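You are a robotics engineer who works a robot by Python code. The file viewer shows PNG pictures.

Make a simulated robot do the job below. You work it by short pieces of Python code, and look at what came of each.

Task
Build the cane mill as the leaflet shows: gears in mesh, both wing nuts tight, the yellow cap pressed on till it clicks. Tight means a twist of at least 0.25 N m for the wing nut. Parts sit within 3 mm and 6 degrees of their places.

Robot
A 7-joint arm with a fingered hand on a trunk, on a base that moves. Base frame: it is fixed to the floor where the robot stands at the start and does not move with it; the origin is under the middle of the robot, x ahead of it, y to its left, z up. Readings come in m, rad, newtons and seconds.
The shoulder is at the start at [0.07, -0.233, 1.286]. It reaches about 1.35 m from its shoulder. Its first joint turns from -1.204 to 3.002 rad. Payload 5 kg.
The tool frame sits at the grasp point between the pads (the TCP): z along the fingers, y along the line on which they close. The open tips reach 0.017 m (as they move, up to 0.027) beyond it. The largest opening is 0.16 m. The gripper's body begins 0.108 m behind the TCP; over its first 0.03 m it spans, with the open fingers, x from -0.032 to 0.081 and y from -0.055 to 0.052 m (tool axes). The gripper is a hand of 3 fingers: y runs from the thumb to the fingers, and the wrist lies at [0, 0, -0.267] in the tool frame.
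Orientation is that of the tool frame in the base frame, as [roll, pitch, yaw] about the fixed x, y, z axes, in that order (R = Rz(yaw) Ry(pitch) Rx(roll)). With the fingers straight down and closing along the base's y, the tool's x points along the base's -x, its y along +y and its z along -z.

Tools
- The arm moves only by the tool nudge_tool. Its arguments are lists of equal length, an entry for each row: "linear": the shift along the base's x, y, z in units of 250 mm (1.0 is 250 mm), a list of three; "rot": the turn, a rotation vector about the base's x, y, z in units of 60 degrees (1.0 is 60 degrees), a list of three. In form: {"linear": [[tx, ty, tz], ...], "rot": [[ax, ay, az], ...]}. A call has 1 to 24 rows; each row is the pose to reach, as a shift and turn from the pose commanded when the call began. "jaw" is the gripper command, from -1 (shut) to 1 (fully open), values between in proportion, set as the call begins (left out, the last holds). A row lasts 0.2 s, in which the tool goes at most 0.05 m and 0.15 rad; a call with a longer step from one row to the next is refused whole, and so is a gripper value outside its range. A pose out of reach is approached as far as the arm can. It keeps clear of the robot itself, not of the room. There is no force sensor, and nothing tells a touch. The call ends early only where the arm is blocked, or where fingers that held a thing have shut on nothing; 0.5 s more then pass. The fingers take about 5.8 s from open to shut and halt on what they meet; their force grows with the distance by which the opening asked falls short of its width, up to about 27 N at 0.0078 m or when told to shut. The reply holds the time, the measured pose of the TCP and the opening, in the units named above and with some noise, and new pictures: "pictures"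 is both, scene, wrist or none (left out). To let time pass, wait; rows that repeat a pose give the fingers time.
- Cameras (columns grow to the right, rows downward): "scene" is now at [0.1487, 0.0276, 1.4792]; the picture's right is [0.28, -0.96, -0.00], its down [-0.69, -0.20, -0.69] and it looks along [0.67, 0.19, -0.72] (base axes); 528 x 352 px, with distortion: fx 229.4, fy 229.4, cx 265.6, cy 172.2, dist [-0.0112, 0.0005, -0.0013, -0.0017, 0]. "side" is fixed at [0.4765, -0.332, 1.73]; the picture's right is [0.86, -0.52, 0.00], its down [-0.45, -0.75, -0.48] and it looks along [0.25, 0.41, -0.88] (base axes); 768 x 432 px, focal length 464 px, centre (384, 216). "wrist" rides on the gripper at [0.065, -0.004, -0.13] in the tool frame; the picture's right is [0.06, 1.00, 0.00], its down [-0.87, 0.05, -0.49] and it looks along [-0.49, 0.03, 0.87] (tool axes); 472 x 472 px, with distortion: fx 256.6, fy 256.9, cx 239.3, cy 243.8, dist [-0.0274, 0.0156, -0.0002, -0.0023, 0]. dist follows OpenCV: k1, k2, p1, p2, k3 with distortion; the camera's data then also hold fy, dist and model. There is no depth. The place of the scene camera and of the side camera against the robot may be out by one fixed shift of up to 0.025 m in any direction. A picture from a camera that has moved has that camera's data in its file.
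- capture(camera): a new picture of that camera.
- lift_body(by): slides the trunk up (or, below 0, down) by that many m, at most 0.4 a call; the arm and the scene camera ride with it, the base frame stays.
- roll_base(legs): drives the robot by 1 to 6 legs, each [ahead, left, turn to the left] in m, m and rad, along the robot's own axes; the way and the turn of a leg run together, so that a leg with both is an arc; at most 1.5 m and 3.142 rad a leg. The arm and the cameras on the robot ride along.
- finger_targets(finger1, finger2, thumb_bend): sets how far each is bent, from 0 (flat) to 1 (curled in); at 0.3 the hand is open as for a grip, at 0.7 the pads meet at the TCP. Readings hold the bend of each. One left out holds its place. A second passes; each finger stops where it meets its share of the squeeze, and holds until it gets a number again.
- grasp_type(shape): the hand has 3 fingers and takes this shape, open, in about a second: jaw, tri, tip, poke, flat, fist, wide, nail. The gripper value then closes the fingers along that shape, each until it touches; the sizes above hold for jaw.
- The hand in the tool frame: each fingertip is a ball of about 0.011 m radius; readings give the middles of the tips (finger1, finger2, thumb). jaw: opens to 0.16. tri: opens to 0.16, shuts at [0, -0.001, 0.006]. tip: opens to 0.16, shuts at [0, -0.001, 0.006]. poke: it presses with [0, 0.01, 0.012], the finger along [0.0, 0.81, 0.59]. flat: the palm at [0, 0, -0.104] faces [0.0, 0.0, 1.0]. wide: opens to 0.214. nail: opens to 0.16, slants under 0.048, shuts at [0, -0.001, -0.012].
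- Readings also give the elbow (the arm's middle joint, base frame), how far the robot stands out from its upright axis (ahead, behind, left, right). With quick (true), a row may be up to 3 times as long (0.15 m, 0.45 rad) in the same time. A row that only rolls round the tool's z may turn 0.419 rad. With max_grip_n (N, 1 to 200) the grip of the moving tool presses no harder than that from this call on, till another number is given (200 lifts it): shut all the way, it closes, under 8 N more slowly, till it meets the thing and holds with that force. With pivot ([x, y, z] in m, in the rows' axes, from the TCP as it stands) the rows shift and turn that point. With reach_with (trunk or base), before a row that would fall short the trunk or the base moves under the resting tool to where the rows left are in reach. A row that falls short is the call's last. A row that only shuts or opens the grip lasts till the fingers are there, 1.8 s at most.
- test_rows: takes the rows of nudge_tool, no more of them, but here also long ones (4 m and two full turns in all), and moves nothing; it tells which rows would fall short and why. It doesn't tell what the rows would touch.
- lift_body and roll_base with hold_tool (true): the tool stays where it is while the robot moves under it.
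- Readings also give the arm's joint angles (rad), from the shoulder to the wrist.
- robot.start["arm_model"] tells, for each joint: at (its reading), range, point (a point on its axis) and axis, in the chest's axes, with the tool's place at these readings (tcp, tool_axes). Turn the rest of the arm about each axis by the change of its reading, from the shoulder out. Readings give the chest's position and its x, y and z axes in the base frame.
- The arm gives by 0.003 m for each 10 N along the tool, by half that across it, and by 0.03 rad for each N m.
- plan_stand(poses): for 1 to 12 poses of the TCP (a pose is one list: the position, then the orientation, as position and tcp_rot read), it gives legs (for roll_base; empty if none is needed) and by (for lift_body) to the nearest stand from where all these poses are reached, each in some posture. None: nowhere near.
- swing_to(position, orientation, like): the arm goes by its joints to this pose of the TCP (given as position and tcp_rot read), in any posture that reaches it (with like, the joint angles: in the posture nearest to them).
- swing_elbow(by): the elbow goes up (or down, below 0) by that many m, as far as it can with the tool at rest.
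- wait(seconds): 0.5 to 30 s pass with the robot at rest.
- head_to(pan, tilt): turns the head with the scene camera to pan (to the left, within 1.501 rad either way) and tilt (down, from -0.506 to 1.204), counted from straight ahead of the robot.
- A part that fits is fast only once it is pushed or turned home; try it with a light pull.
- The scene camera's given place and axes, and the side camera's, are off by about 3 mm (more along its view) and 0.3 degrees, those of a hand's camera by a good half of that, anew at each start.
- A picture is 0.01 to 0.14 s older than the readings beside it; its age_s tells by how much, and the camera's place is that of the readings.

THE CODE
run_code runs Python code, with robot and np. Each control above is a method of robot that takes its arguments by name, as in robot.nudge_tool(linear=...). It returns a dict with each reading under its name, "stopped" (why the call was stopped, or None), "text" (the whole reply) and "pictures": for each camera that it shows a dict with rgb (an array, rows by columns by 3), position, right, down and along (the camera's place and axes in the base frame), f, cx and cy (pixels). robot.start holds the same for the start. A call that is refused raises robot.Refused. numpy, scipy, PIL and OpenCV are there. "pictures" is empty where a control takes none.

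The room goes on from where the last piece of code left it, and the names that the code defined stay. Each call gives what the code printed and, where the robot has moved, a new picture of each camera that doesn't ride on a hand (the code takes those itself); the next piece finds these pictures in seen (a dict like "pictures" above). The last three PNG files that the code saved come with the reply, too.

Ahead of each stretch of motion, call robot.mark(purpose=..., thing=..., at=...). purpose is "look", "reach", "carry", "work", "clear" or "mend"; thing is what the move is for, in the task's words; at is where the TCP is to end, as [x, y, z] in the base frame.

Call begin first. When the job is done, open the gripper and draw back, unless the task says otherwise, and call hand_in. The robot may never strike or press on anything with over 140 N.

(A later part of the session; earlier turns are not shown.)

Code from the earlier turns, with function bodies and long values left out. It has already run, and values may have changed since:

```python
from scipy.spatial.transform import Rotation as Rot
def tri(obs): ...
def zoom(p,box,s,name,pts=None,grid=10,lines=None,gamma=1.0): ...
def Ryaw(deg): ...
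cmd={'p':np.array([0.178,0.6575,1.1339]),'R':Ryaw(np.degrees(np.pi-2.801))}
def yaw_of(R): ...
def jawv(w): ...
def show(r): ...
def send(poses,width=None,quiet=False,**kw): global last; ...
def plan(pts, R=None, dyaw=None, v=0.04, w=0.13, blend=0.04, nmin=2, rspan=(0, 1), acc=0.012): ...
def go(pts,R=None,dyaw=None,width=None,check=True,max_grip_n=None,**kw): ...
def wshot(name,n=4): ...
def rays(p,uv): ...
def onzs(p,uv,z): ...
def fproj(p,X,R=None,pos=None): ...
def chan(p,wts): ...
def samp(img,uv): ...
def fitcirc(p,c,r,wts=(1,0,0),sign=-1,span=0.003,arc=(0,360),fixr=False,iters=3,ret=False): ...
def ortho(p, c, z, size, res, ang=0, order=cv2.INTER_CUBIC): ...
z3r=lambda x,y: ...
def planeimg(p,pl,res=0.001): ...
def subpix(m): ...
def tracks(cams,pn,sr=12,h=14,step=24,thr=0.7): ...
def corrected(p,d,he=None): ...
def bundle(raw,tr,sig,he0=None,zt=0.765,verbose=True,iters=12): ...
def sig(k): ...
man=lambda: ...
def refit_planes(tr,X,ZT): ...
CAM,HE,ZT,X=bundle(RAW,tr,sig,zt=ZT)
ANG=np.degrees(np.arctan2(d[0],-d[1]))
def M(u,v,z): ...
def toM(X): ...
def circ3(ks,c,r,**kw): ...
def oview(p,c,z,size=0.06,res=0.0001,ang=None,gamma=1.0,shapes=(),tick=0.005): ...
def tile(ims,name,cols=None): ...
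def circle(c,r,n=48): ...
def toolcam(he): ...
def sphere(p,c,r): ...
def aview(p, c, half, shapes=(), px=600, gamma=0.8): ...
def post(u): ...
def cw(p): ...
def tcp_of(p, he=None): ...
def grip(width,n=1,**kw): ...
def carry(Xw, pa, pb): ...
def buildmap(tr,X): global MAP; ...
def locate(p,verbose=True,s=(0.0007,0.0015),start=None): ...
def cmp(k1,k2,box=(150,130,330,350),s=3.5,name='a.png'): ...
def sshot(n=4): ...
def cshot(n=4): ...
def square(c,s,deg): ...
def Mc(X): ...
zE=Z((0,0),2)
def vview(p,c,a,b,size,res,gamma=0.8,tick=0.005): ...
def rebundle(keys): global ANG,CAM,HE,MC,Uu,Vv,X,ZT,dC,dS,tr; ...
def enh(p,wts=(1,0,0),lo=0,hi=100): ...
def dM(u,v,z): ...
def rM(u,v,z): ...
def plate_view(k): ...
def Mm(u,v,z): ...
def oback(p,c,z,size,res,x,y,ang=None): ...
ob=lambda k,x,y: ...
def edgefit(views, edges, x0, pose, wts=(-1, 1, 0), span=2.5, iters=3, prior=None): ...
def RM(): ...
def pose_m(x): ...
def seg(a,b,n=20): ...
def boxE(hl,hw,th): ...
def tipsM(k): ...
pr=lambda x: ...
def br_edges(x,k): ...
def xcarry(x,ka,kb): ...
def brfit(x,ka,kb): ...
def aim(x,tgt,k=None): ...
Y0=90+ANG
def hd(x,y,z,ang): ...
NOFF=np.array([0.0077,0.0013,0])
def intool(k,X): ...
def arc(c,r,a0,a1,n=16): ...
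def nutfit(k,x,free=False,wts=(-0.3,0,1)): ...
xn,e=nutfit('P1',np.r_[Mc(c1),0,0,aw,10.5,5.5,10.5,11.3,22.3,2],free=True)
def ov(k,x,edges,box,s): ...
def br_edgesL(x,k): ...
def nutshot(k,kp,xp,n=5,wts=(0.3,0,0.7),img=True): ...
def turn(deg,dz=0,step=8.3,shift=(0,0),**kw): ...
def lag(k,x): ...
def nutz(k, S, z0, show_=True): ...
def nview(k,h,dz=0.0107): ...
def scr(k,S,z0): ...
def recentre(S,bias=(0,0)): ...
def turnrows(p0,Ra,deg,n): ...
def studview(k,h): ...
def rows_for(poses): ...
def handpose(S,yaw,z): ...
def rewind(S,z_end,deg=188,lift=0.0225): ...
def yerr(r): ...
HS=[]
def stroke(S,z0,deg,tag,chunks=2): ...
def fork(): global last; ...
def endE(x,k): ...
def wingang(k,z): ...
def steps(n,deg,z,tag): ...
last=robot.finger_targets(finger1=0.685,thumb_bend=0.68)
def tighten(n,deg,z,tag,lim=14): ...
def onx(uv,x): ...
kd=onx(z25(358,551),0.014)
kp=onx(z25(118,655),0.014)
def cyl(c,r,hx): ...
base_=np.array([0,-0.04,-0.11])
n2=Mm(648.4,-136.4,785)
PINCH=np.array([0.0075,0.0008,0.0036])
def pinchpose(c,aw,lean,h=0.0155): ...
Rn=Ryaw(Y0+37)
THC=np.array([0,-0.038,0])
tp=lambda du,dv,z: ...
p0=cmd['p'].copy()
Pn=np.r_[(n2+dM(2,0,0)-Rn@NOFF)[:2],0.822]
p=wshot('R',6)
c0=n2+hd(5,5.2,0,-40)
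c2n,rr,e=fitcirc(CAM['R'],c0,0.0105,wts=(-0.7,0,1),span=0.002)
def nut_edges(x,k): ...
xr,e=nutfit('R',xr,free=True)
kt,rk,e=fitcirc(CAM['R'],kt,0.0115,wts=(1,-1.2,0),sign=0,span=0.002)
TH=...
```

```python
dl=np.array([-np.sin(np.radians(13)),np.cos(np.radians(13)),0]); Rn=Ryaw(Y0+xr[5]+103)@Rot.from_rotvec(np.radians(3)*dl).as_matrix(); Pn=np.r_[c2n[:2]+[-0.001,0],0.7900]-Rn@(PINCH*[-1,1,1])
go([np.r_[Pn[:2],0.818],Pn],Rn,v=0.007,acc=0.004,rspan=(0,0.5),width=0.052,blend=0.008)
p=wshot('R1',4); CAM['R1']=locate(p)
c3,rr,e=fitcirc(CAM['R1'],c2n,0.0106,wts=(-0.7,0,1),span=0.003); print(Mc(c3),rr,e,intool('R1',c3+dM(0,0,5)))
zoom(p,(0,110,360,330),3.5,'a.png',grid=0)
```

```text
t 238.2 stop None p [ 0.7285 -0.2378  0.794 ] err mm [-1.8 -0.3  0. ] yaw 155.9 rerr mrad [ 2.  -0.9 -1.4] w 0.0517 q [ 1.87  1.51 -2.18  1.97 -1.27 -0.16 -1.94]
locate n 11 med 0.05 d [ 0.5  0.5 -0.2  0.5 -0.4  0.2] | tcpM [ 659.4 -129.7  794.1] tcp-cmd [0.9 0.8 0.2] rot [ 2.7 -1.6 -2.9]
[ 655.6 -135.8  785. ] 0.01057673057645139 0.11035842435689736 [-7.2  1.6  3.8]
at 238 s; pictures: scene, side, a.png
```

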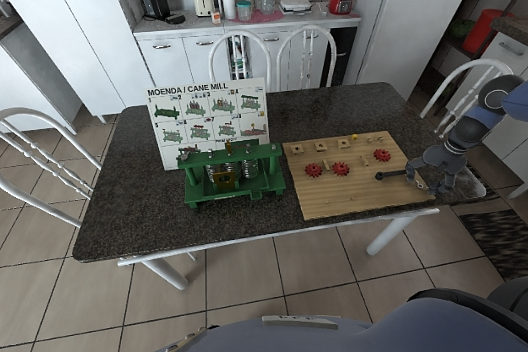

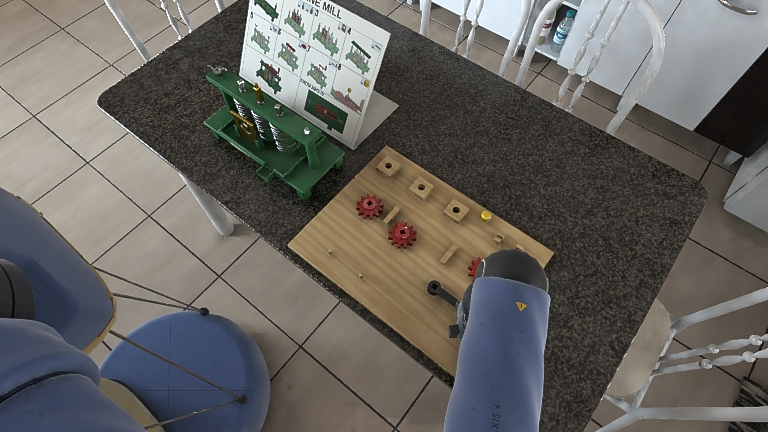

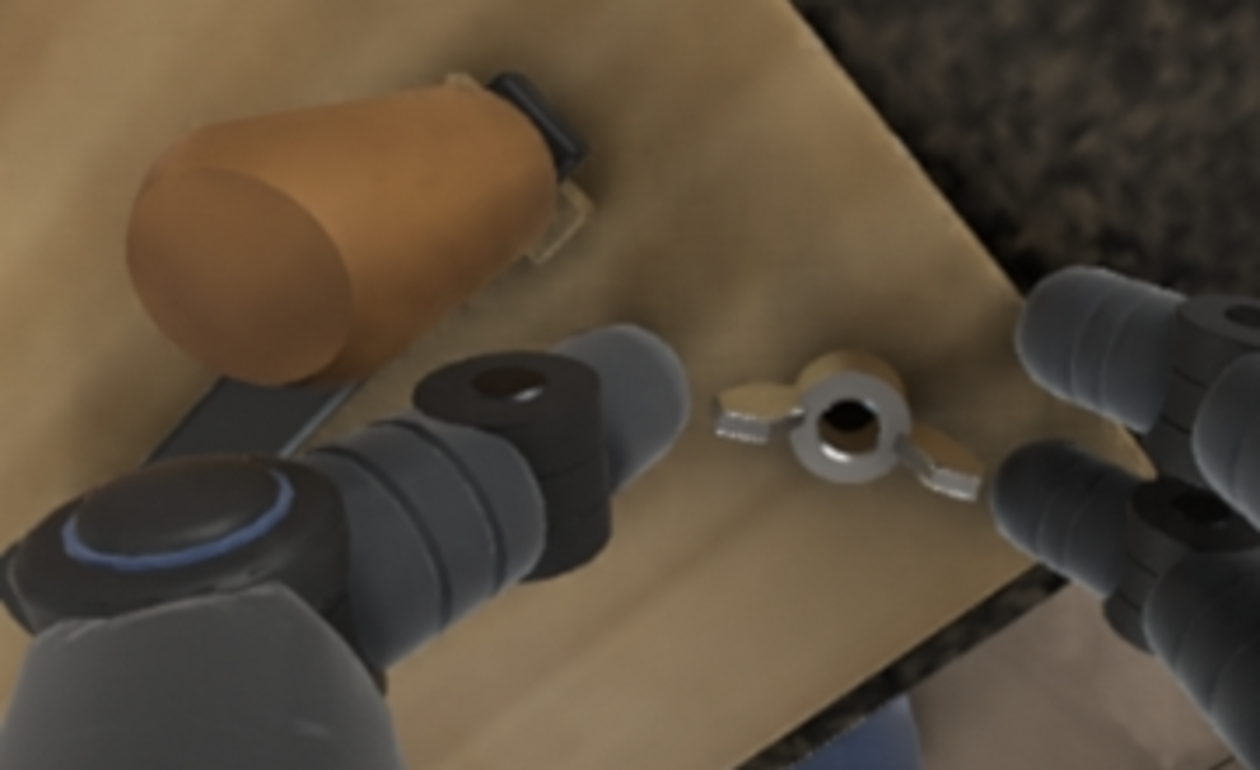

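```python
r=grip(0.039); print(r['fingertips'])
p=wshot('R2',4); CAM['R2']=locate(p)
c4,rr,e=fitcirc(CAM['R2'],c3,0.0106,wts=(-0.7,0,1),span=0.004); print(Mc(c4),rr,e,intool('R2',c4))
cmp('R1','R2',box=(180,180,310,280),s=5)
if np.linalg.norm(c4-c3)<0.0045 and e<0.3:
    robot.mark(purpose='carry', thing='second wing nut', at=Mm(138,0,965).tolist())
    go([cmd['p']+dM(-2,-3,20)],v=0.008,acc=0.004)
    p=wshot('R3',4); CAM['R3']=locate(p); cmp('R2','R3',box=(180,180,310,280),s=5,name='b.png'); print(last['fingertips'])
```

```text
t 239.3 stop None p [ 0.7285 -0.2378  0.794 ] err mm [-1.8 -0.3  0. ] yaw 155.9 rerr mrad [ 2.  -0.9 -1.4] w 0.0393 q [ 1.87  1.51 -2.18  1.97 -1.27 -0.16 -1.94]
[[0.0144, 0.0203, 0.0044], [-0.015, 0.0346, 0.0073], [0.0001, -0.0295, 0.005]]
locate n 12 med 0.04 d [ 0.5  0.6 -0.2  0.7 -0.2  0.4] | tcpM [ 659.5 -129.7  794.1] tcp-cmd [1.  0.8 0.2] rot [ 3.1 -1.7 -2.6]
[ 657.4 -137.8  785. ] 0.010595903110555109 0.13020667091373506 [-7.6  4.2  8.8]
t 240.6 stop None p [ 0.7272 -0.2361  0.8145] err mm [0.4 0.6 0.5] yaw 156.1 rerr mrad [ 2.  -0.9  0.6] w 0.0385 q [ 1.89  1.53 -2.14  1.99 -1.32 -0.15 -1.93]
locate n 14 med 0.04 d [ 0.9 -0.2 -0.1  0.2 -0.9  0.2] | tcpM [ 657.4 -132.4  815.4] tcp-cmd [1.2 0.9 1.4] rot [ 3.  -4.3 -1.7]
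[[0.0153, 0.0257, 0.0062], [-0.0154, 0.0343, 0.0072], [0.0001, -0.0311, 0.0051]]
at 241 s; pictures: scene, side, a.png, b.png
```

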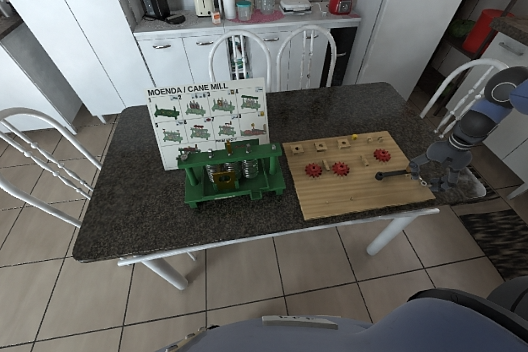

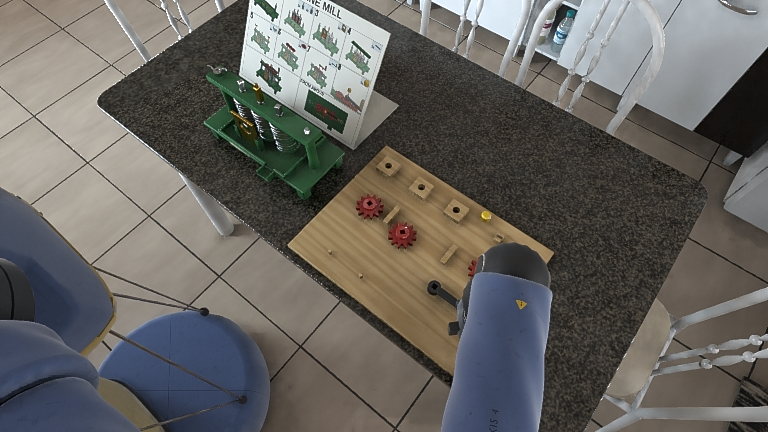

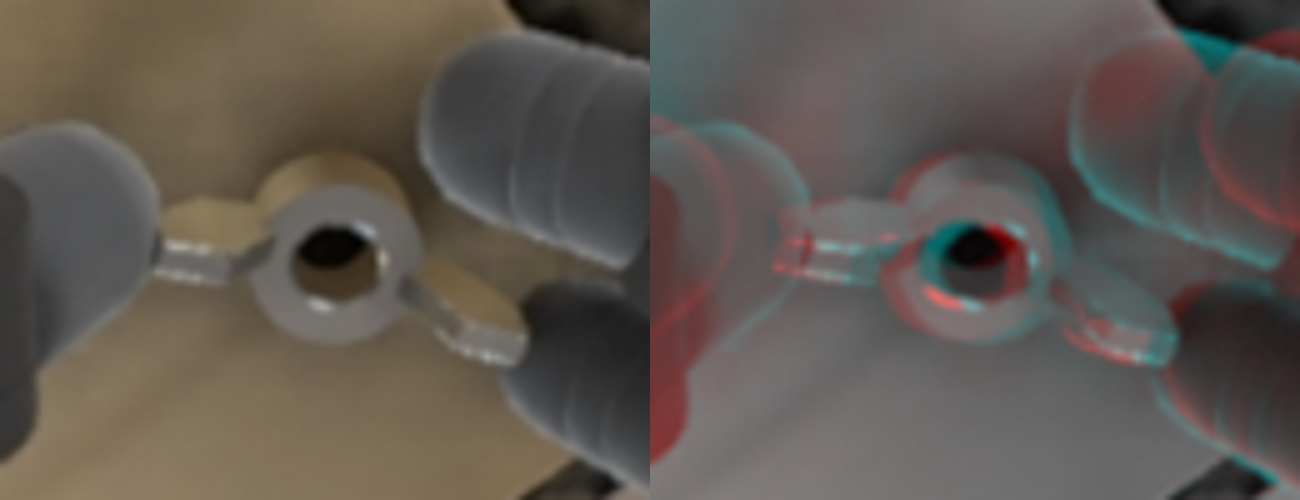

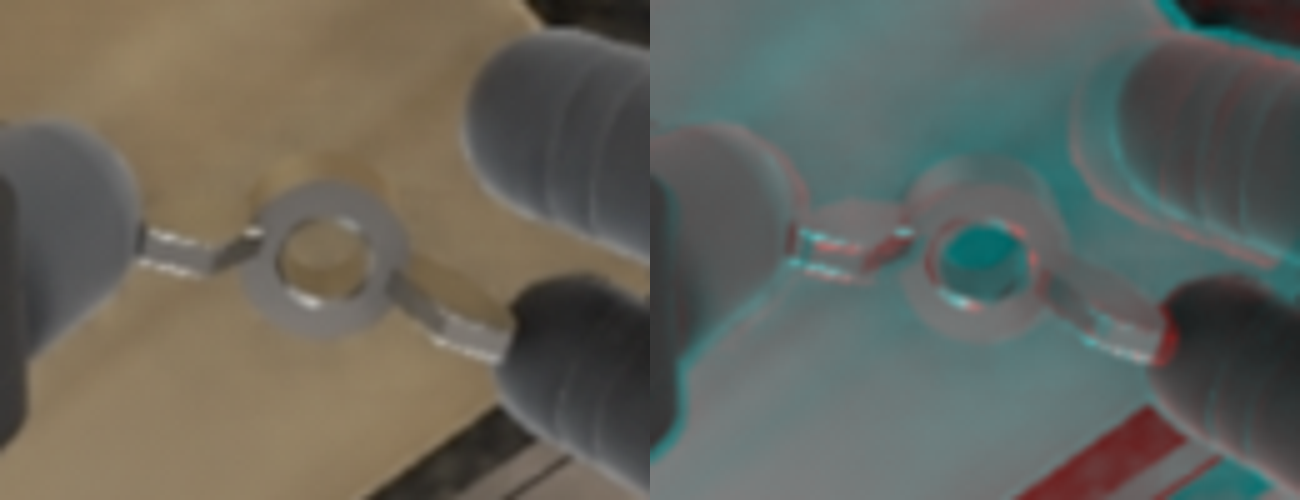

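```python
xr2=xr.copy(); xr2[:3]=Mc(c4); x0=xcarry(xr2,'R2','R3'); c5=fitcirc(CAM['R3'],Mm(*x0[:3]),0.0105,wts=(-0.7,0,1),span=0.003)[0]; x0[:3]=toM(c5)*1000
xr3,e=nutfit('R3',x0); print(np.round(x0[:6],1),np.round(xr3[:6],1),e)
SR=Mm(138,0,950.5); dy=262-156
Rs=Rot.from_euler('z',dy,degrees=True).as_matrix()@cmd['R']; nt=intool('R3',c5)/1000; print(nt)
Ps=Mm(138,0,969)-Rs@nt
go([Mm(630,-165,845),Mm(420,-170,890),Mm(170,-60,1015),np.r_[Ps[:2],1.015],Ps],Rs,v=0.035,acc=0.006,rspan=(0.3,0.92),blend=0.025)
xs=nutshot('S','R3',xr3)
tile([ov('S',xs,nut_edges,(195,195,295,265),8),oview(CAM['S'],Mm(138,0,0),0.9395,0.07,0.000125,gamma=0.7,shapes=[np.array([Mm(u,v,939.5) for u,v in[(90,22),(160,22),(160,-22),(90,-22)]])])],'a.png')
```

```text
[ 654.6 -139.2  806.2    0.1    0.1  -58. ] [ 654.4 -138.6  806.1   -1.4   -3.3  -57.5] 0.15067875677049353
[-0.0072  0.0027  0.0088]
t 244.1 stop None p [0.6107 0.0453 0.9254] err mm [-0.6 -1.4  1.4] yaw -166.0 rerr mrad [-4.9 -0.2  1.1] w 0.0395 q [ 1.97  1.1  -2.06  2.44 -1.36 -0.04 -1.75]
t 247.8 stop None p [0.6643 0.3038 0.9784] err mm [0.8 0.2 0.3] yaw -98.1 rerr mrad [ 5.8  5.4 -1.2] w 0.0398 q [ 1.99  0.6  -2.    2.14 -1.19  0.16 -2.73]
locate n 72 med 0.11 d [-0.7  0.1 -0.4 -1.5 -0.  -1.6] | tcpM [129.8   1.4 978.7] tcp-cmd [0.2 1.1 0.6] rot [ 5.1  4.  -0. ]
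nut pred [136.6   0.1 969.5  -1.3  -3.3  48.6] fit [136.7   0.1 969.4  -1.6   1.3  46.1] e 0.14
at 248 s; pictures: scene, side, a.png
```

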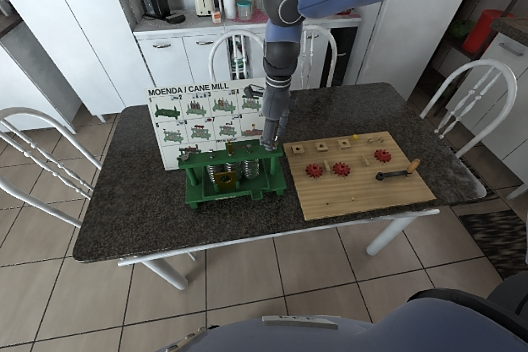

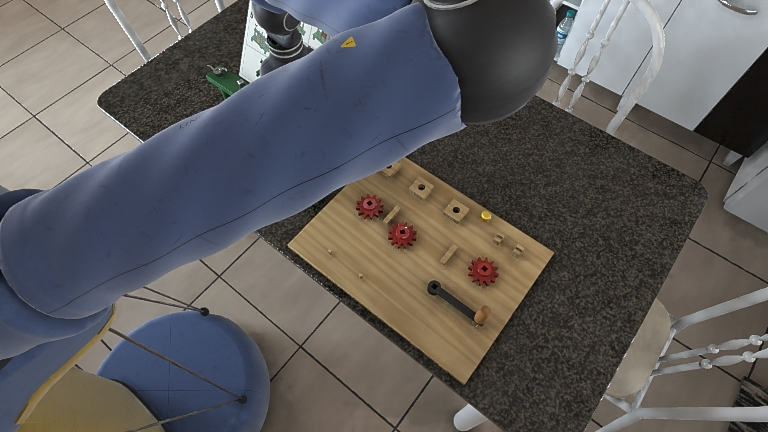

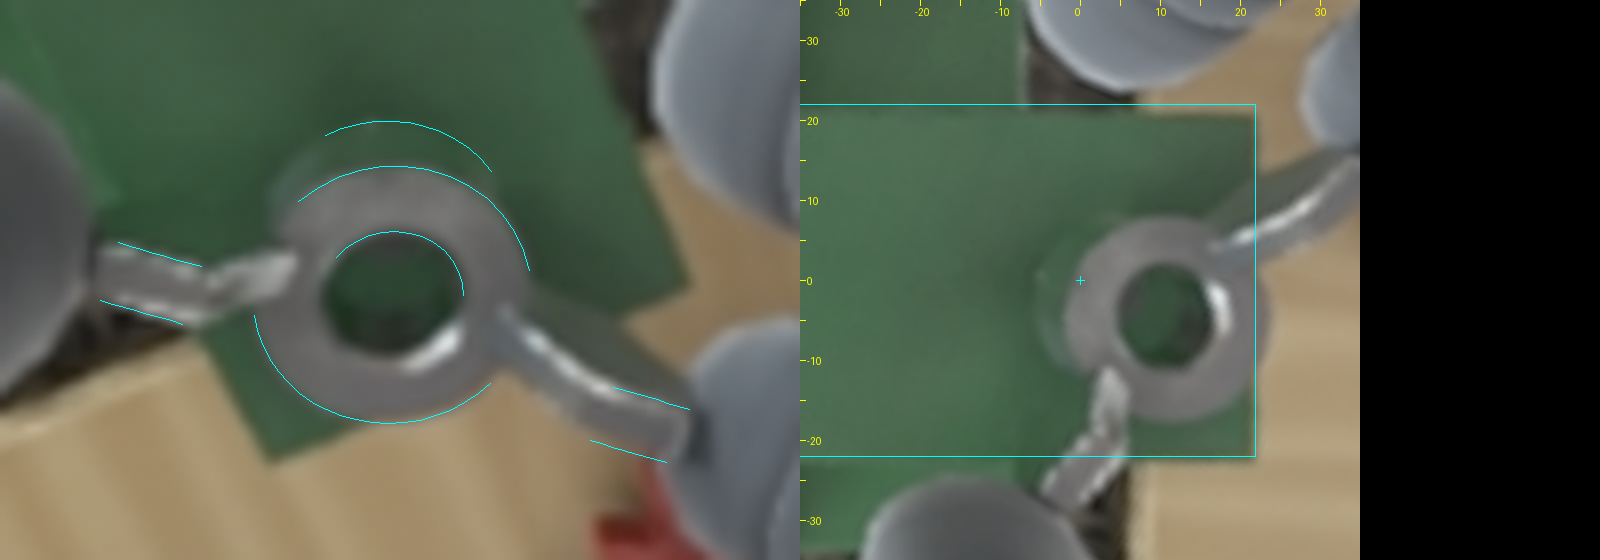

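```python
go([cmd['p']+dM(1.3,-0.4,-3),cmd['p']+dM(1.3,-0.4,-7.2)],v=0.004,acc=0.002)
xs2=nutshot('S2','S',xs)
tile([oview(CAM['S2'],SR,0.9505,0.04,0.00007,gamma=0.6,shapes=s_,tick=0.0025) for s_ in ([],[circle(SR,0.004)])],'a.png')
```

```text
t 248.5 stop None p [0.6639 0.3017 0.9722] err mm [ 0.3 -0.6  1.3] yaw -98.0 rerr mrad [ 5.8  5.4 -0.2] w 0.0398 q [ 1.98  0.61 -2.    2.14 -1.19  0.15 -2.73]
locate n 71 med 0.10 d [-1.6  0.8  0.  -0.4 -1.   1.1] | tcpM [131.4   0.6 971.5] tcp-cmd [-0.   0.6  0.6] rot [4.3 4.5 0.1]
nut pred [138.3  -0.7 962.2  -1.6   1.3  46.1] fit [138.3  -0.7 962.2  -1.8   0.4  46.6] e 0.15
at 249 s; pictures: scene, side, a.png
```

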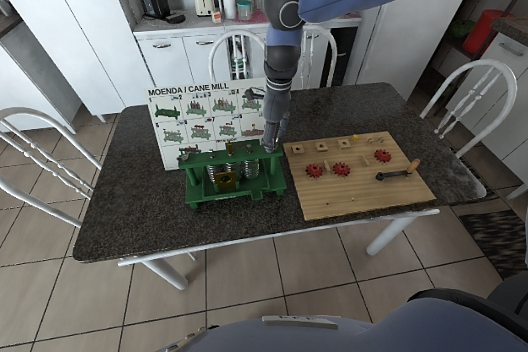

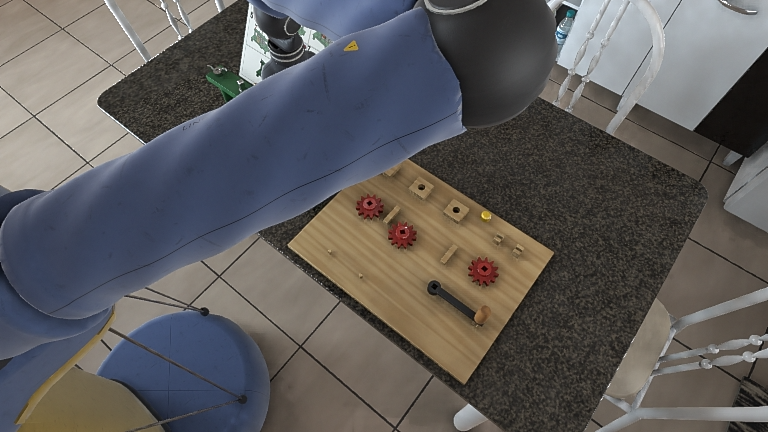

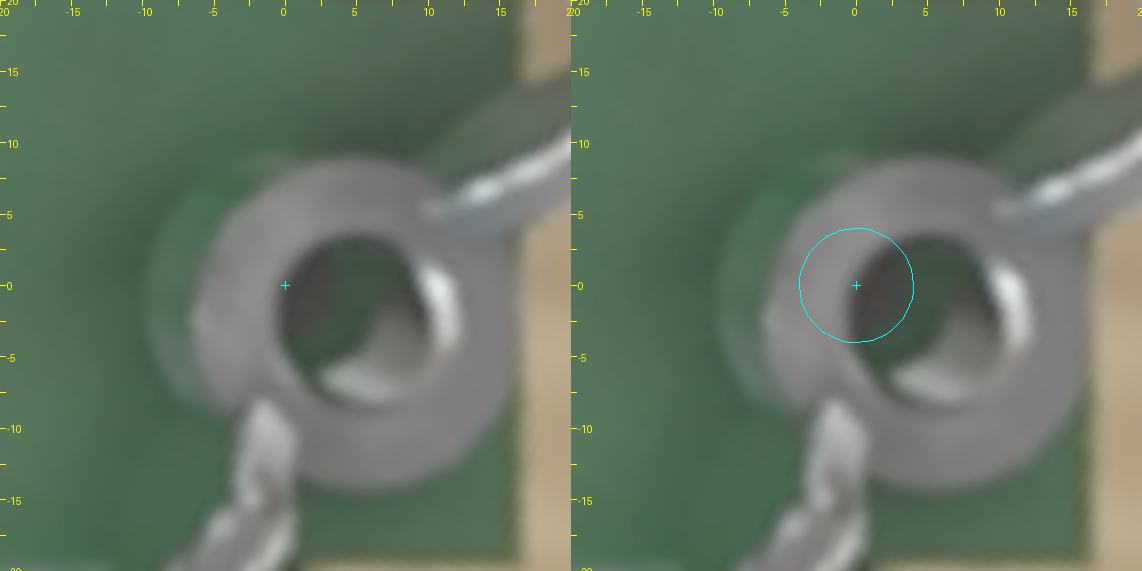

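```python
p0=cmd['p'].copy(); send([(p0+dM(-0.5,0.6,z),cmd['R']) for z in (-0.7,-2,-3.3,-4.5,-5.3)])
SRs=Mm(137.8,-0.1,950.5)
h=scr('S3',SRs,0.9575); tile([oview(CAM['S3'],SR,0.9505,0.06,0.0001,gamma=0.6,shapes=[circle(SR,0.004)],tick=0.0025)],'b.png')
it=intool('S3',h)
if h[2]<0.9595 and abs(it[0]+7.2)<1.5:
    nt=it/1000
    robot.mark(purpose='work', thing='second wing nut', at=Mm(138,0,957).tolist())
    turn(-90,0,width=0.036)
    h4=scr('S4',SRs,0.958); cmp('S3','S4',box=(180,180,310,280),s=5)
```

```text
t 249.8 stop None p [0.6644 0.3025 0.9664] err mm [ 0.4 -0.5  0.8] yaw -98.0 rerr mrad [ 5.8  5.4 -0.2] w 0.0395 q [ 1.97  0.6  -2.    2.14 -1.19  0.14 -2.73]
locate n 69 med 0.10 d [-0.3  1.3 -0.3 -0.6 -1.  -0.7] | tcpM [130.7   1.4 966. ] tcp-cmd [0.  0.9 0.4] rot [5.2 5.1 0.2]
[[0.0143, 0.0296, 0.0057], [-0.0148, 0.0344, 0.0068], [-0.0009, -0.0321, 0.0049]]
hub top z 957.3 (by size 957.3 at [137.9   0. ]) lateral miss 0.13 e 0.05 in tool [-7.4  2.2  8.4]
t 252.4 stop None p [0.6734 0.2959 0.9662] err mm [ 0.9 -1.2  0.6] yaw 171.9 rerr mrad [-0.4  3.1 -1.8] w 0.0394 q [ 1.97  0.56 -2.    2.12 -1.26  0.14 -1.15]
locate n 46 med 0.14 d [ 0.5 -0.9  0.4 -0.9  0.3 -0.2] | tcpM [140.1   7.1 966.3] tcp-cmd [0.2 0.  0.7] rot [-0.6  0.7 -2.4]
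[[0.015, 0.0252, 0.0055], [-0.0144, 0.0334, 0.0075], [-0.0009, -0.0321, 0.0049]]
hub top z 957.3 (by size 958.1 at [138.    0.2]) lateral miss 0.07 e 0.05 in tool [-7.8  1.4  8.7]
at 252 s; pictures: scene, side, b.png, a.png
```

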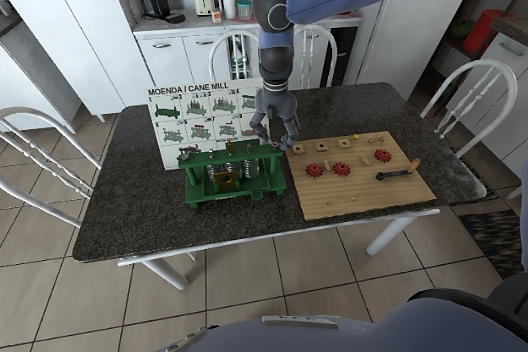

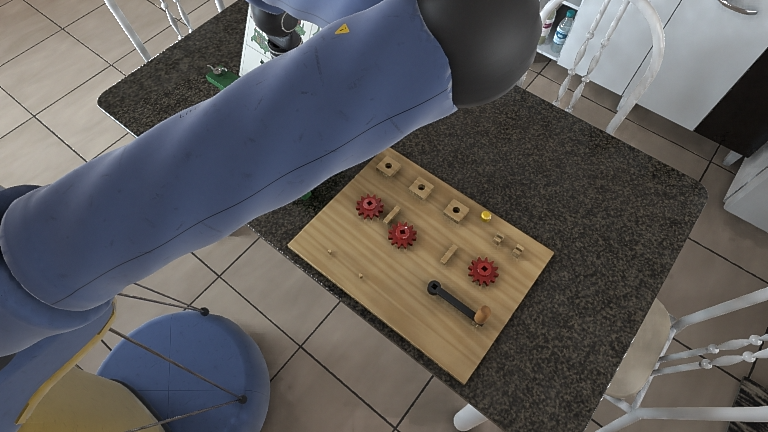

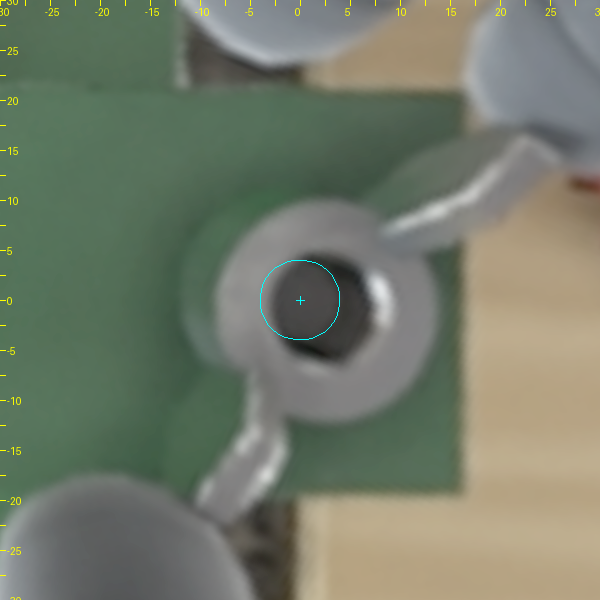

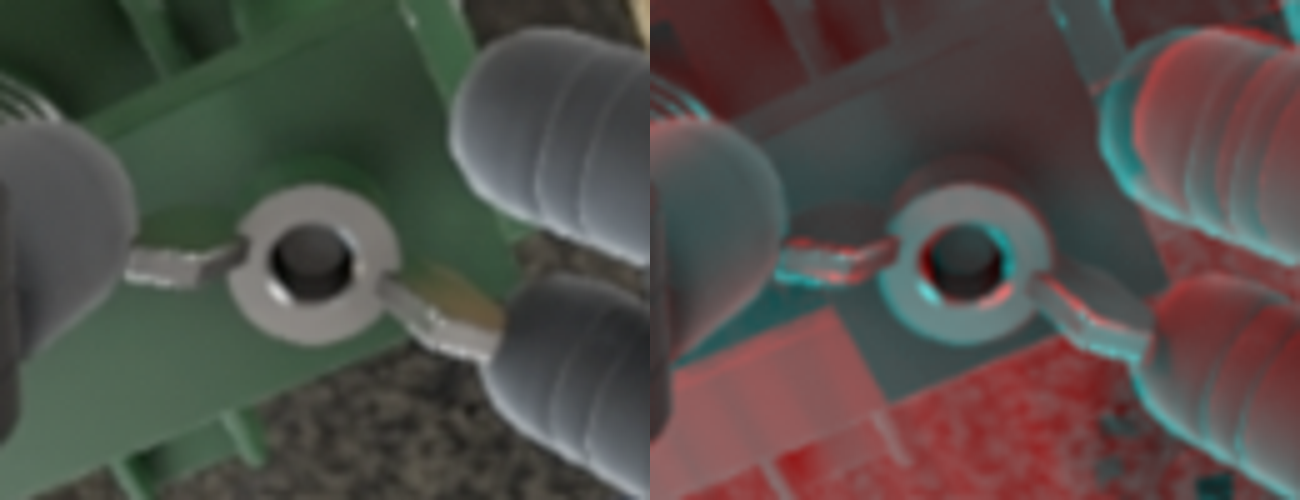

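```python
turn(-160,-0.8)
h5=scr('S5',SRs,0.957); cmp('S4','S5',box=(180,180,310,280),s=5); print(wingang('S5',h5[2]))
```

```text
t 256.9 stop None p [0.6594 0.2929 0.9657] err mm [0.4 0.8 0.9] yaw 11.8 rerr mrad [ 1.6  1.3 -4.3] w 0.0372 q [ 1.96  0.6  -1.98  2.11 -1.24  0.22  1.6 ]
locate n 152 med 0.07 d [-0.8 -0.7 -1.2  0.6 -0.3 -0. ] | tcpM [139.9  -8.  965.6] tcp-cmd [-0.4 -0.1  0.8] rot [-0.4  1.1 -4.5]
[[0.0153, 0.0219, 0.004], [-0.0147, 0.0338, 0.0047], [0.0005, -0.0302, 0.0056]]
hub top z 956.1 (by size 957.4 at [137.8  -0.7]) lateral miss 0.02 e 0.05 in tool [-8.   3.2  9.1]
(np.float64(100.75), array([-8. ,  3.2,  9.1]))
at 257 s; pictures: scene, side, a.png
```

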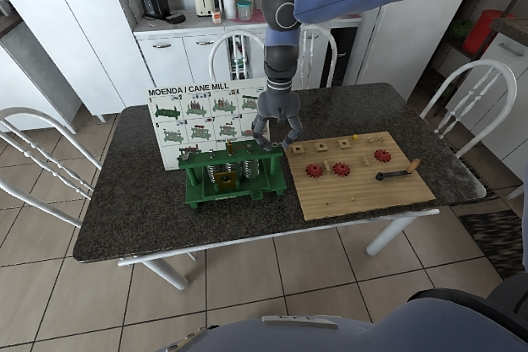

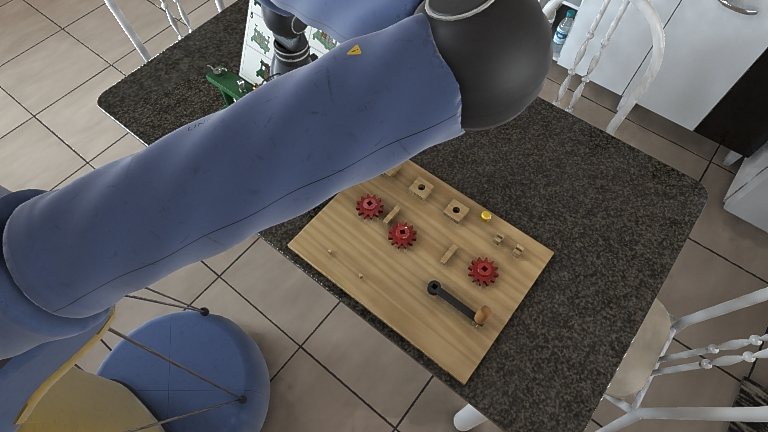

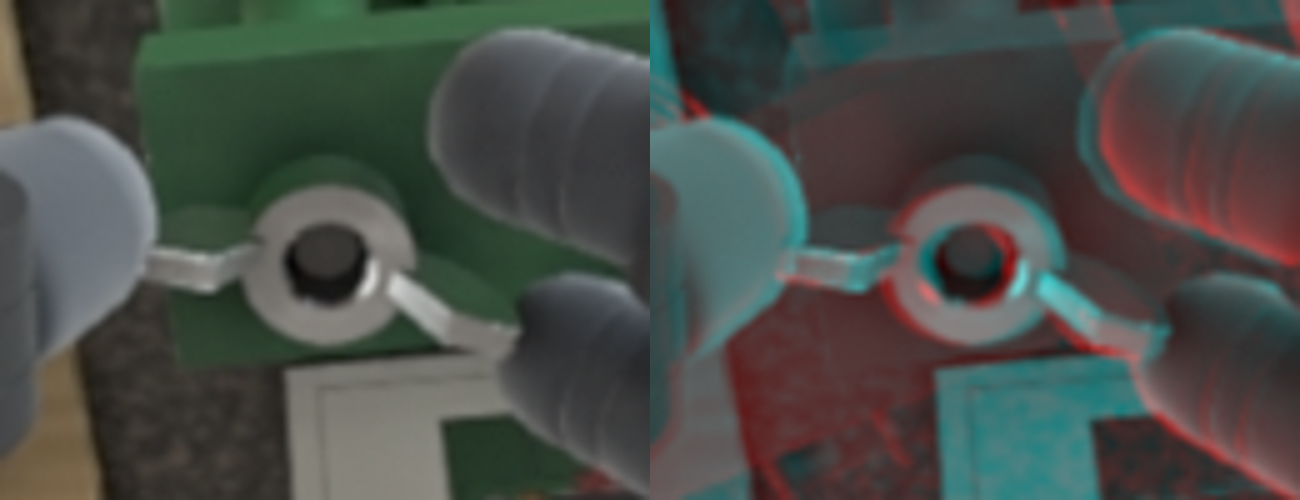

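```python
y=yaw_of(cmd['R']); p0=cmd['p'].copy()
send([(p0,cmd['R']),(p0,cmd['R']),(p0+dM(0,0,6),cmd['R']),(p0+dM(0,0,20),Ryaw(y+4))],width=0.052)
last=robot.finger_targets(finger1=0.648,finger2=0.58,thumb_bend=0.648); print(last['fingertips'])
nt=np.array([0.0082,0.0012,0.0]); zc=0.9565; zl=cmd['p'][2]
rows=[(cmd['p'].copy(),Ryaw(y+4+180*i/8)) for i in range(1,9)]+[handpose(SRs,y+191.5,z_) for z_ in (zl,zl-0.004,zl-0.013,zc+0.008,zc+0.0058)]
send(rows)
h=scr('S6',SRs,zc); print(wingang('S6',h[2]))
turn(-188,-0.75); zc-=0.00075
h=scr('S7',SRs,zc); print(wingang('S7',h[2]))
def okfork(): ft=np.array(last['fingertips']); return abs(ft[2,1]+0.0228)<0.004 and abs(ft[0,1]-0.0225)<0.004
for i in range(2):
    if not okfork(): fork()
    h,e=stroke(SRs,zc,188,'S%d'%(8+i),chunks=1); zc-=0.00075; th=wingang(HS[-1][0],h[2])[0]; print('wing',th)
    if e>9 or th<98: break
cmp('S7',HS[-1][0],box=(180,160,310,260),s=5)
```

```text
t 259.0 stop None p [0.6576 0.2917 0.9847] err mm [-1.4 -0.4 -0.1] yaw 15.8 rerr mrad [-3.2  5.3 -4. ] w 0.0513 q [ 2.    0.59 -1.99  2.14 -1.25  0.21  1.57]
[[0.0149, 0.0237, 0.0061], [-0.0149, 0.0366, 0.0074], [-0.0001, -0.0244, 0.0048]]
t 262.9 stop None p [0.6572 0.2939 0.963 ] err mm [-0.  -0.7  0.7] yaw -156.7 rerr mrad [-3.2  0.8 -3.5] w 0.0339 q [ 2.1   0.52 -2.18  2.15 -1.06  0.21 -1.67]
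locate n 26 med 0.12 d [ 0.1 -0.2 -0.4 -0.8  0.8 -0.3] | tcpM [137.4  -8.  962.5] tcp-cmd [ 0.5 -0.3  0.2] rot [-2.4  1.8 -4.7]
[[0.0149, 0.0237, 0.0061], [-0.0149, 0.0366, 0.0074], [-0.0001, -0.0244, 0.0048]]
hub top z 955.6 (by size 956.7 at [137.9   0.4]) lateral miss 0.19 e 0.05 in tool [7.9 0.9 6.9]
(np.float64(113.0), array([7.9, 0.9, 6.9]))
t 268.1 stop None p [0.6734 0.2972 0.9623] err mm [-0.  -0.6  0.8] yaw 15.6 rerr mrad [0.5 4.3 1.7] w 0.0365 q [ 1.95  0.59 -1.98  2.1  -1.25  0.17  1.54]
locate n 134 med 0.07 d [ 0.1 -0.1 -1.7  1.  -0.9 -0.6] | tcpM [140.2   7.1 961.8] tcp-cmd [-0.6 -0.7  0.2] rot [ 1.4  3.6 -0.5]
[[0.0152, 0.0262, 0.0034], [-0.0149, 0.0366, 0.0074], [0.0, -0.0232, 0.0024]]
hub top z 955.2 (by size 956.5 at [137.9  -0.6]) lateral miss 0.04 e 0.05 in tool [7.4 1.7 6.6]
(np.float64(103.5), array([7.4, 1.7, 6.6]))
t 271.6 stop None p [0.6567 0.2947 0.9636] err mm [-0.5  0.1  2. ] yaw -156.5 rerr mrad [-0.7  3.  -0.5] w 0.0345 q [ 2.09  0.53 -2.16  2.15 -1.08  0.2  -1.68]
t 276.8 stop None p [0.6728 0.2977 0.9614] err mm [-0.6 -0.1  0.6] yaw 15.4 rerr mrad [-2.6  3.4 -2.3] w 0.0403 q [ 1.97  0.58 -2.01  2.1  -1.23  0.18  1.55]
locate n 133 med 0.07 d [-0.2 -0.6 -0.7  2.6 -1.8 -0.2] | tcpM [139.2   7.2 961.3] tcp-cmd [-0.8  0.2  0.5] rot [-1.7  3.5 -1.9]
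[[0.0157, 0.0252, 0.0058], [-0.0149, 0.0366, 0.0074], [0.0003, -0.0275, 0.004]]
hub top z 954.6 (by size 955.6 at [137.8  -0.5]) lateral miss 0.04 e 0.05 in tool [7.4 0.7 6.7]
wing 100.0
[[0.0144, 0.0224, 0.0063], [-0.0149, 0.0366, 0.0074], [0.0003, -0.0244, 0.0051]]
t 281.5 stop None p [0.6557 0.2947 0.9605] err mm [-1.5  0.1 -0.3] yaw -156.5 rerr mrad [2.4 1.  0.5] w 0.0340 q [ 2.1   0.52 -2.19  2.15 -1.05  0.2  -1.67]
t 286.6 stop None p [0.6748 0.2968 0.9591] err mm [ 1.4 -1.  -1. ] yaw 15.3 rerr mrad [ 2.3 -2.5 -4.3] w 0.0380 q [ 1.96  0.58 -1.99  2.1  -1.24  0.17  1.55]
locate n 122 med 0.07 d [ 0.  -0.4 -0.4  1.7  0.7 -0.9] | tcpM [139.8   7.8 960.4] tcp-cmd [-0.2 -0.1  0.3] rot [ 2.3 -0.6 -3.4]
[[0.0157, 0.0258, 0.0071], [-0.0149, 0.0366, 0.0074], [-0.0005, -0.025, 0.0075]]
hub top z 953.7 (by size 955.0 at [137.8  -0.6]) lateral miss 0.02 e 0.05 in tool [8.  1.2 6.7]
wing 101.5
at 287 s; pictures: scene, side, a.png
```

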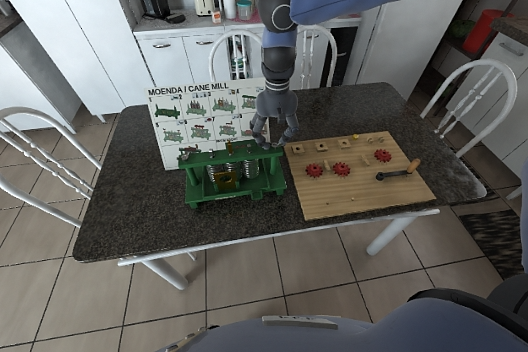

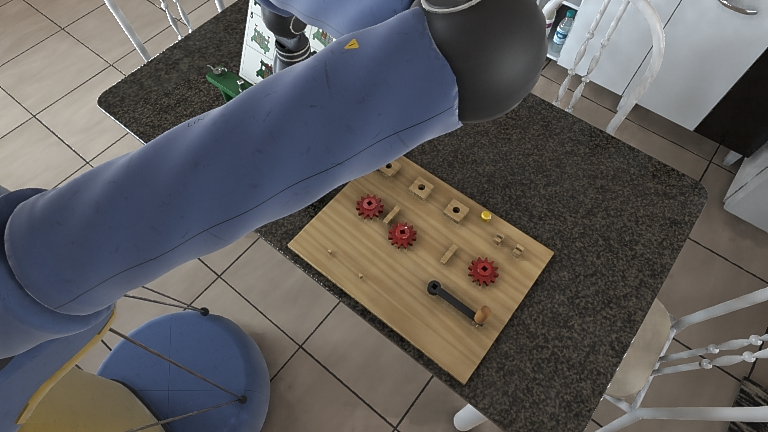

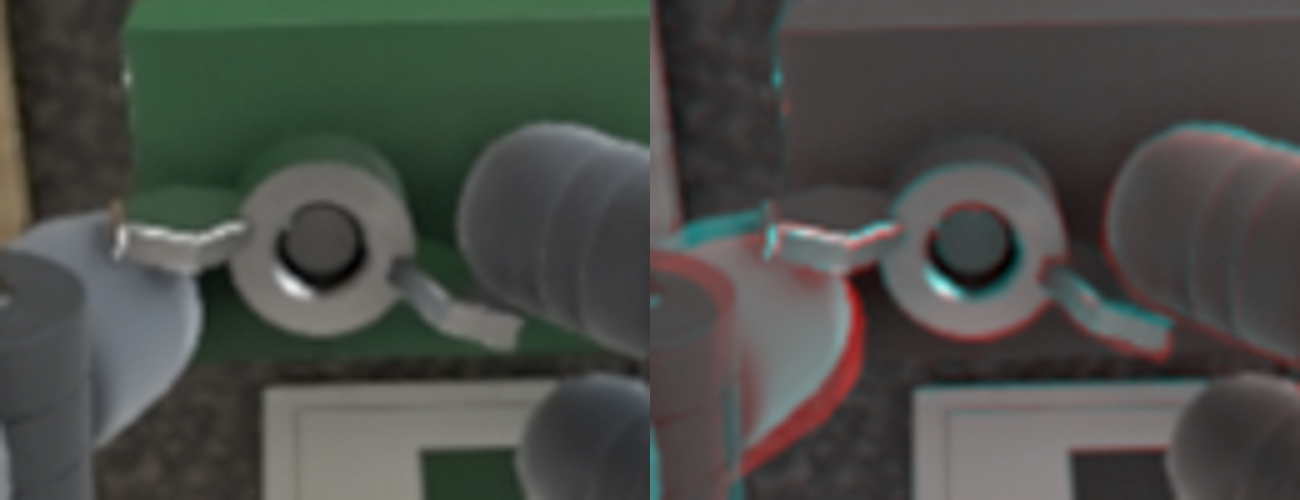

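```python
for i in range(4):
    if not okfork(): fork()
    h,e=stroke(SRs,zc,188,'S%d'%(10+i),chunks=1 if i<3 else 4); zc-=0.00075; th=wingang(HS[-1][0],h[2])[0]; print('wing',th)
    if e>6 or th<97: break
k=HS[-1][0]
a=fitcirc(CAM[k],Mm(138,0,950.5),0.004,wts=(0.5,0,0.5),span=0.001); b=fitcirc(CAM[k],Mm(138,0,950.5),0.0105,wts=(0.5,0,0.5),span=0.002)
o=CAM[k]['position']; d=a[0]-o; t=((b[0]-a[0])[:2]@d[:2])/(d[:2]@d[:2]); print(k,Mc(a[0]),a[1],Mc(b[0]),b[1],'hub above stud %.2f'%(-t*d[2]*1000))
cmp('Q16',k,box=(180,160,310,260),s=5)
```

```text
t 290.0 stop None p [0.6579 0.2939 0.9595] err mm [ 0.7 -0.7 -0.5] yaw -156.7 rerr mrad [-1.7  2.5 -3.5] w 0.0345 q [ 2.09  0.52 -2.18  2.15 -1.06  0.21 -1.67]
t 295.1 stop None p [0.6733 0.2984 0.9601] err mm [-0.1  0.6  0.8] yaw 15.3 rerr mrad [ 1.   2.4 -4.3] w 0.0274 q [ 1.94  0.59 -1.98  2.1  -1.25  0.17  1.54]
locate n 125 med 0.08 d [ 0.3 -0.3  0.7  2.4 -0.5  0.1] | tcpM [139.8   7.3 959.6] tcp-cmd [-0.6 -0.3  0.3] rot [ 1.1  2.6 -2. ]
[[0.0146, 0.0183, 0.0076], [-0.0149, 0.0366, 0.0074], [0.0, -0.0211, 0.006]]
hub top z 953.1 (by size 953.7 at [137.8  -0.3]) lateral miss 0.01 e 0.10 in tool [7.6 1.3 6.5]
wing 104.75
[[0.015, 0.0189, 0.0063], [-0.0149, 0.0366, 0.0074], [-0.0003, -0.0273, 0.0064]]
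t 299.9 stop None p [0.6557 0.2943 0.9593] err mm [-1.5 -0.3  0. ] yaw -156.3 rerr mrad [-0.9  0.7  3.5] w 0.0342 q [ 2.09  0.52 -2.17  2.15 -1.07  0.2  -1.68]
t 305.0 stop None p [0.6733 0.2983 0.9594] err mm [-0.1  0.5  0.9] yaw 15.4 rerr mrad [-2.4  6.6 -2.3] w 0.0305 q [ 1.93  0.59 -1.97  2.09 -1.26  0.17  1.54]
locate n 132 med 0.08 d [-0.2  0.4 -0.2  1.5 -1.1  0.1] | tcpM [139.7   7.5 959. ] tcp-cmd [-0.4 -0.1  0.5] rot [-1.1  5.4 -1.9]
[[0.0148, 0.0199, 0.008], [-0.0149, 0.0366, 0.0074], [-0.0007, -0.0229, 0.0039]]
hub top z 952.2 (by size 952.9 at [137.9  -0.4]) lateral miss 0.10 e 0.05 in tool [7.7 1.  6.9]
wing 104.25
t 308.5 stop None p [0.6564 0.2942 0.9587] err mm [-0.8 -0.4  0.2] yaw -156.5 rerr mrad [-2.7  2.1 -0.5] w 0.0346 q [ 2.1   0.52 -2.2   2.15 -1.04  0.21 -1.67]
t 313.6 stop None p [0.6733 0.2984 0.9583] err mm [-0.1  0.6  0.5] yaw 15.4 rerr mrad [ 1.7  3.6 -2.3] w 0.0399 q [ 1.95  0.59 -1.99  2.1  -1.24  0.17  1.54]
locate n 123 med 0.06 d [-0.4 -0.3 -0.8 -0.2 -1.2  0.6] | tcpM [140.    7.3 958.3] tcp-cmd [-0.5 -0.4  0.5] rot [ 4.4  1.6 -3.1]
[[0.0156, 0.0277, 0.0078], [-0.0149, 0.0366, 0.0074], [0.0011, -0.024, 0.0063]]
hub top z 951.2 (by size 952.7 at [137.9  -0.7]) lateral miss 0.04 e 0.05 in tool [7.6 1.4 7.1]
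wing 101.75
[[0.0143, 0.0194, 0.0053], [-0.0149, 0.0366, 0.0074], [0.0004, -0.0254, 0.0043]]
t 318.1 stop None p [0.6575 0.2939 0.9567] err mm [ 0.3 -0.7 -1.1] yaw -156.4 rerr mrad [-0.1 -1.2  1.5] w 0.0344 q [ 2.1   0.52 -2.19  2.15 -1.05  0.2  -1.67]
t 319.6 stop None p [0.6589 0.3017 0.9576] err mm [ 0.7  0.6 -0. ] yaw 156.3 rerr mrad [-0.9 -6.1 -4.2] w 0.0339 q [ 2.06  0.52 -2.14  2.14 -1.1   0.19 -0.85]
t 321.4 stop None p [0.6645 0.3044 0.9575] err mm [ 0.9 -0.5  0.1] yaw 109.5 rerr mrad [2.6 4.7 0.1] w 0.0359 q [ 2.01  0.54 -2.08  2.11 -1.15  0.19 -0.06]
t 323.1 stop None p [0.6693 0.3042 0.9576] err mm [-0.8  0.8  0.4] yaw 62.5 rerr mrad [ 4.2 -2.8 -0.6] w 0.0359 q [ 1.98  0.56 -2.04  2.1  -1.19  0.17  0.74]
t 324.8 stop None p [0.6714 0.2958 0.9565] err mm [-2.  -2.  -0.5] yaw 16.1 rerr mrad [2.2 1.7 9.7] w 0.0399 q [ 1.95  0.59 -1.99  2.1  -1.24  0.16  1.54]
RESIST
locate n 135 med 0.08 d [ 0.7  0.2 -0.7  2.1 -0.7  1.3] | tcpM [141.1   4.9 957.5] tcp-cmd [-2.4 -2.3  0.5] rot [1.9 1.1 7.3]
[[0.0153, 0.0226, 0.0059], [-0.0149, 0.0366, 0.0074], [-0.0001, -0.0298, 0.0069]]
hub top z 950.7 (by size 952.1 at [137.9  -0.7]) lateral miss 0.03 e 0.05 in tool [5.2 2.8 6.9]
wing 92.25
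S13 [137.9  -0.4 950.5] 0.004080709178729249 [137.8  -0.  950.5] 0.010621895117524262 hub above stud 0.78
at 325 s; pictures: scene, side, a.png
```

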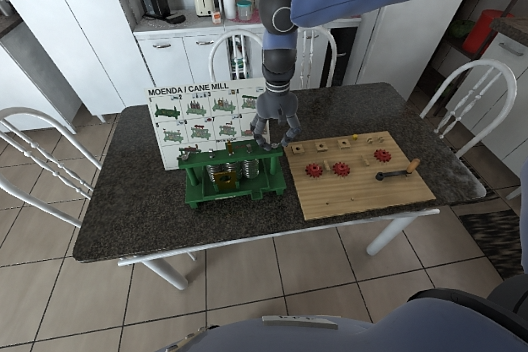

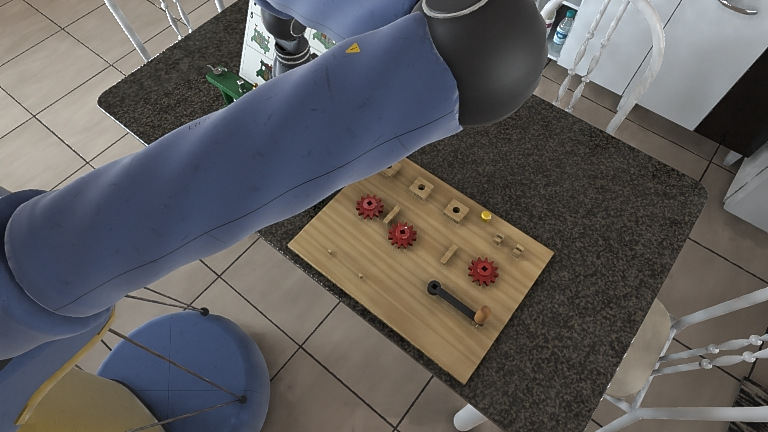

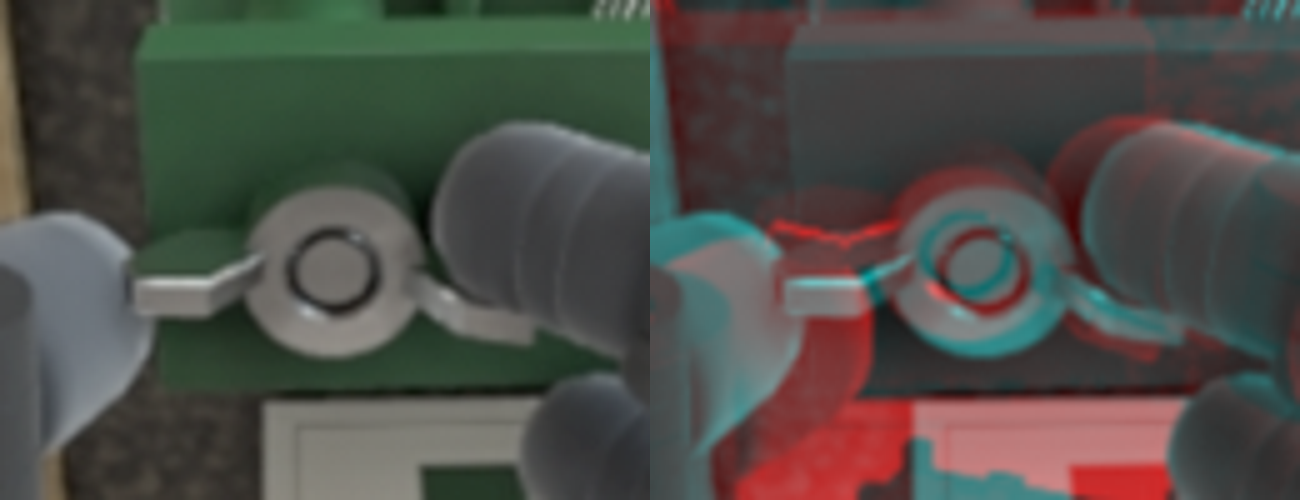

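```python
r=turn(18,0.9551*1000-cmd['p'][2]*1000); print('free yerr',yerr(r))
k='St0'; CAM[k]=cw(wshot(k,3)); th=wingang(k,0.9505); print(th)
if 105<th[0]<116:
    last=robot.finger_targets(finger1=0.685,thumb_bend=0.68); show(last); print(last['fingertips'],last['bend'])
    k=tighten(5,6,0.9505,'St',lim=16.5)
zoom(CAM[k],(180,160,310,260),7,'a.png',grid=0,gamma=0.8)
```

```text
t 325.9 stop None p [0.6731 0.301  0.9566] err mm [0.4 0.7 1.5] yaw 33.2 rerr mrad [-4.4  1.9 -5.5] w 0.0436 q [ 1.96  0.57 -2.01  2.1  -1.23  0.17  1.24]
free yerr -5.468016414673911
(np.float64(110.75), array([7.1, 0.7, 6.3]))
t 327.2 stop None p [0.6729 0.2996 0.9575] err mm [ 0.2 -0.7  2.4] yaw 33.2 rerr mrad [-6.   0.8 -5.5] w 0.0156 q [ 1.96  0.57 -2.01  2.09 -1.23  0.17  1.24]
[[0.0155, 0.0186, 0.0082], [-0.0149, 0.037, 0.0069], [0.0001, -0.0074, 0.0018]] [0.66, 0.57, 0.7]
t 328.1 stop None p [0.6723 0.2995 0.9615] err mm [-0.7  0.   6.4] yaw 27.8 rerr mrad [3.1 6.1 4.2] w 0.0199 q [ 1.96  0.58 -2.    2.09 -1.23  0.18  1.33]
   wing 107.5 abs -79.7 hub [ 6.9 -0.1 11.2] yerr 4.2 5.1 [[0.0157, 0.0127, 0.004], [0.0004, -0.019, 0.0061]]
t 329.0 stop None p [0.6727 0.2994 0.9606] err mm [-0.6  0.8  5.5] yaw 22.1 rerr mrad [ 3.  13.   9.9] w 0.0178 q [ 1.95  0.58 -1.99  2.09 -1.24  0.18  1.42]
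   wing 103.5 abs -81.4 hub [ 6.8  0.3 11.9] yerr 9.9 10.8 [[0.0151, 0.0124, 0.0044], [0.0003, -0.0153, 0.0055]]
t 329.7 stop None p [0.6728 0.2975 0.963 ] err mm [-0.6 -0.3  7.9] yaw 16.6 rerr mrad [ 1.2  8.7 18.7] w 0.0179 q [ 1.95  0.58 -1.99  2.09 -1.24  0.18  1.52]
   wing 103.0 abs -86.5 hub [ 6.9  0.9 12.2] yerr 18.7 17.9 [[0.0152, 0.0144, 0.0057], [-0.0006, -0.0152, 0.0069]]
at 330 s; pictures: scene, side, a.png
```

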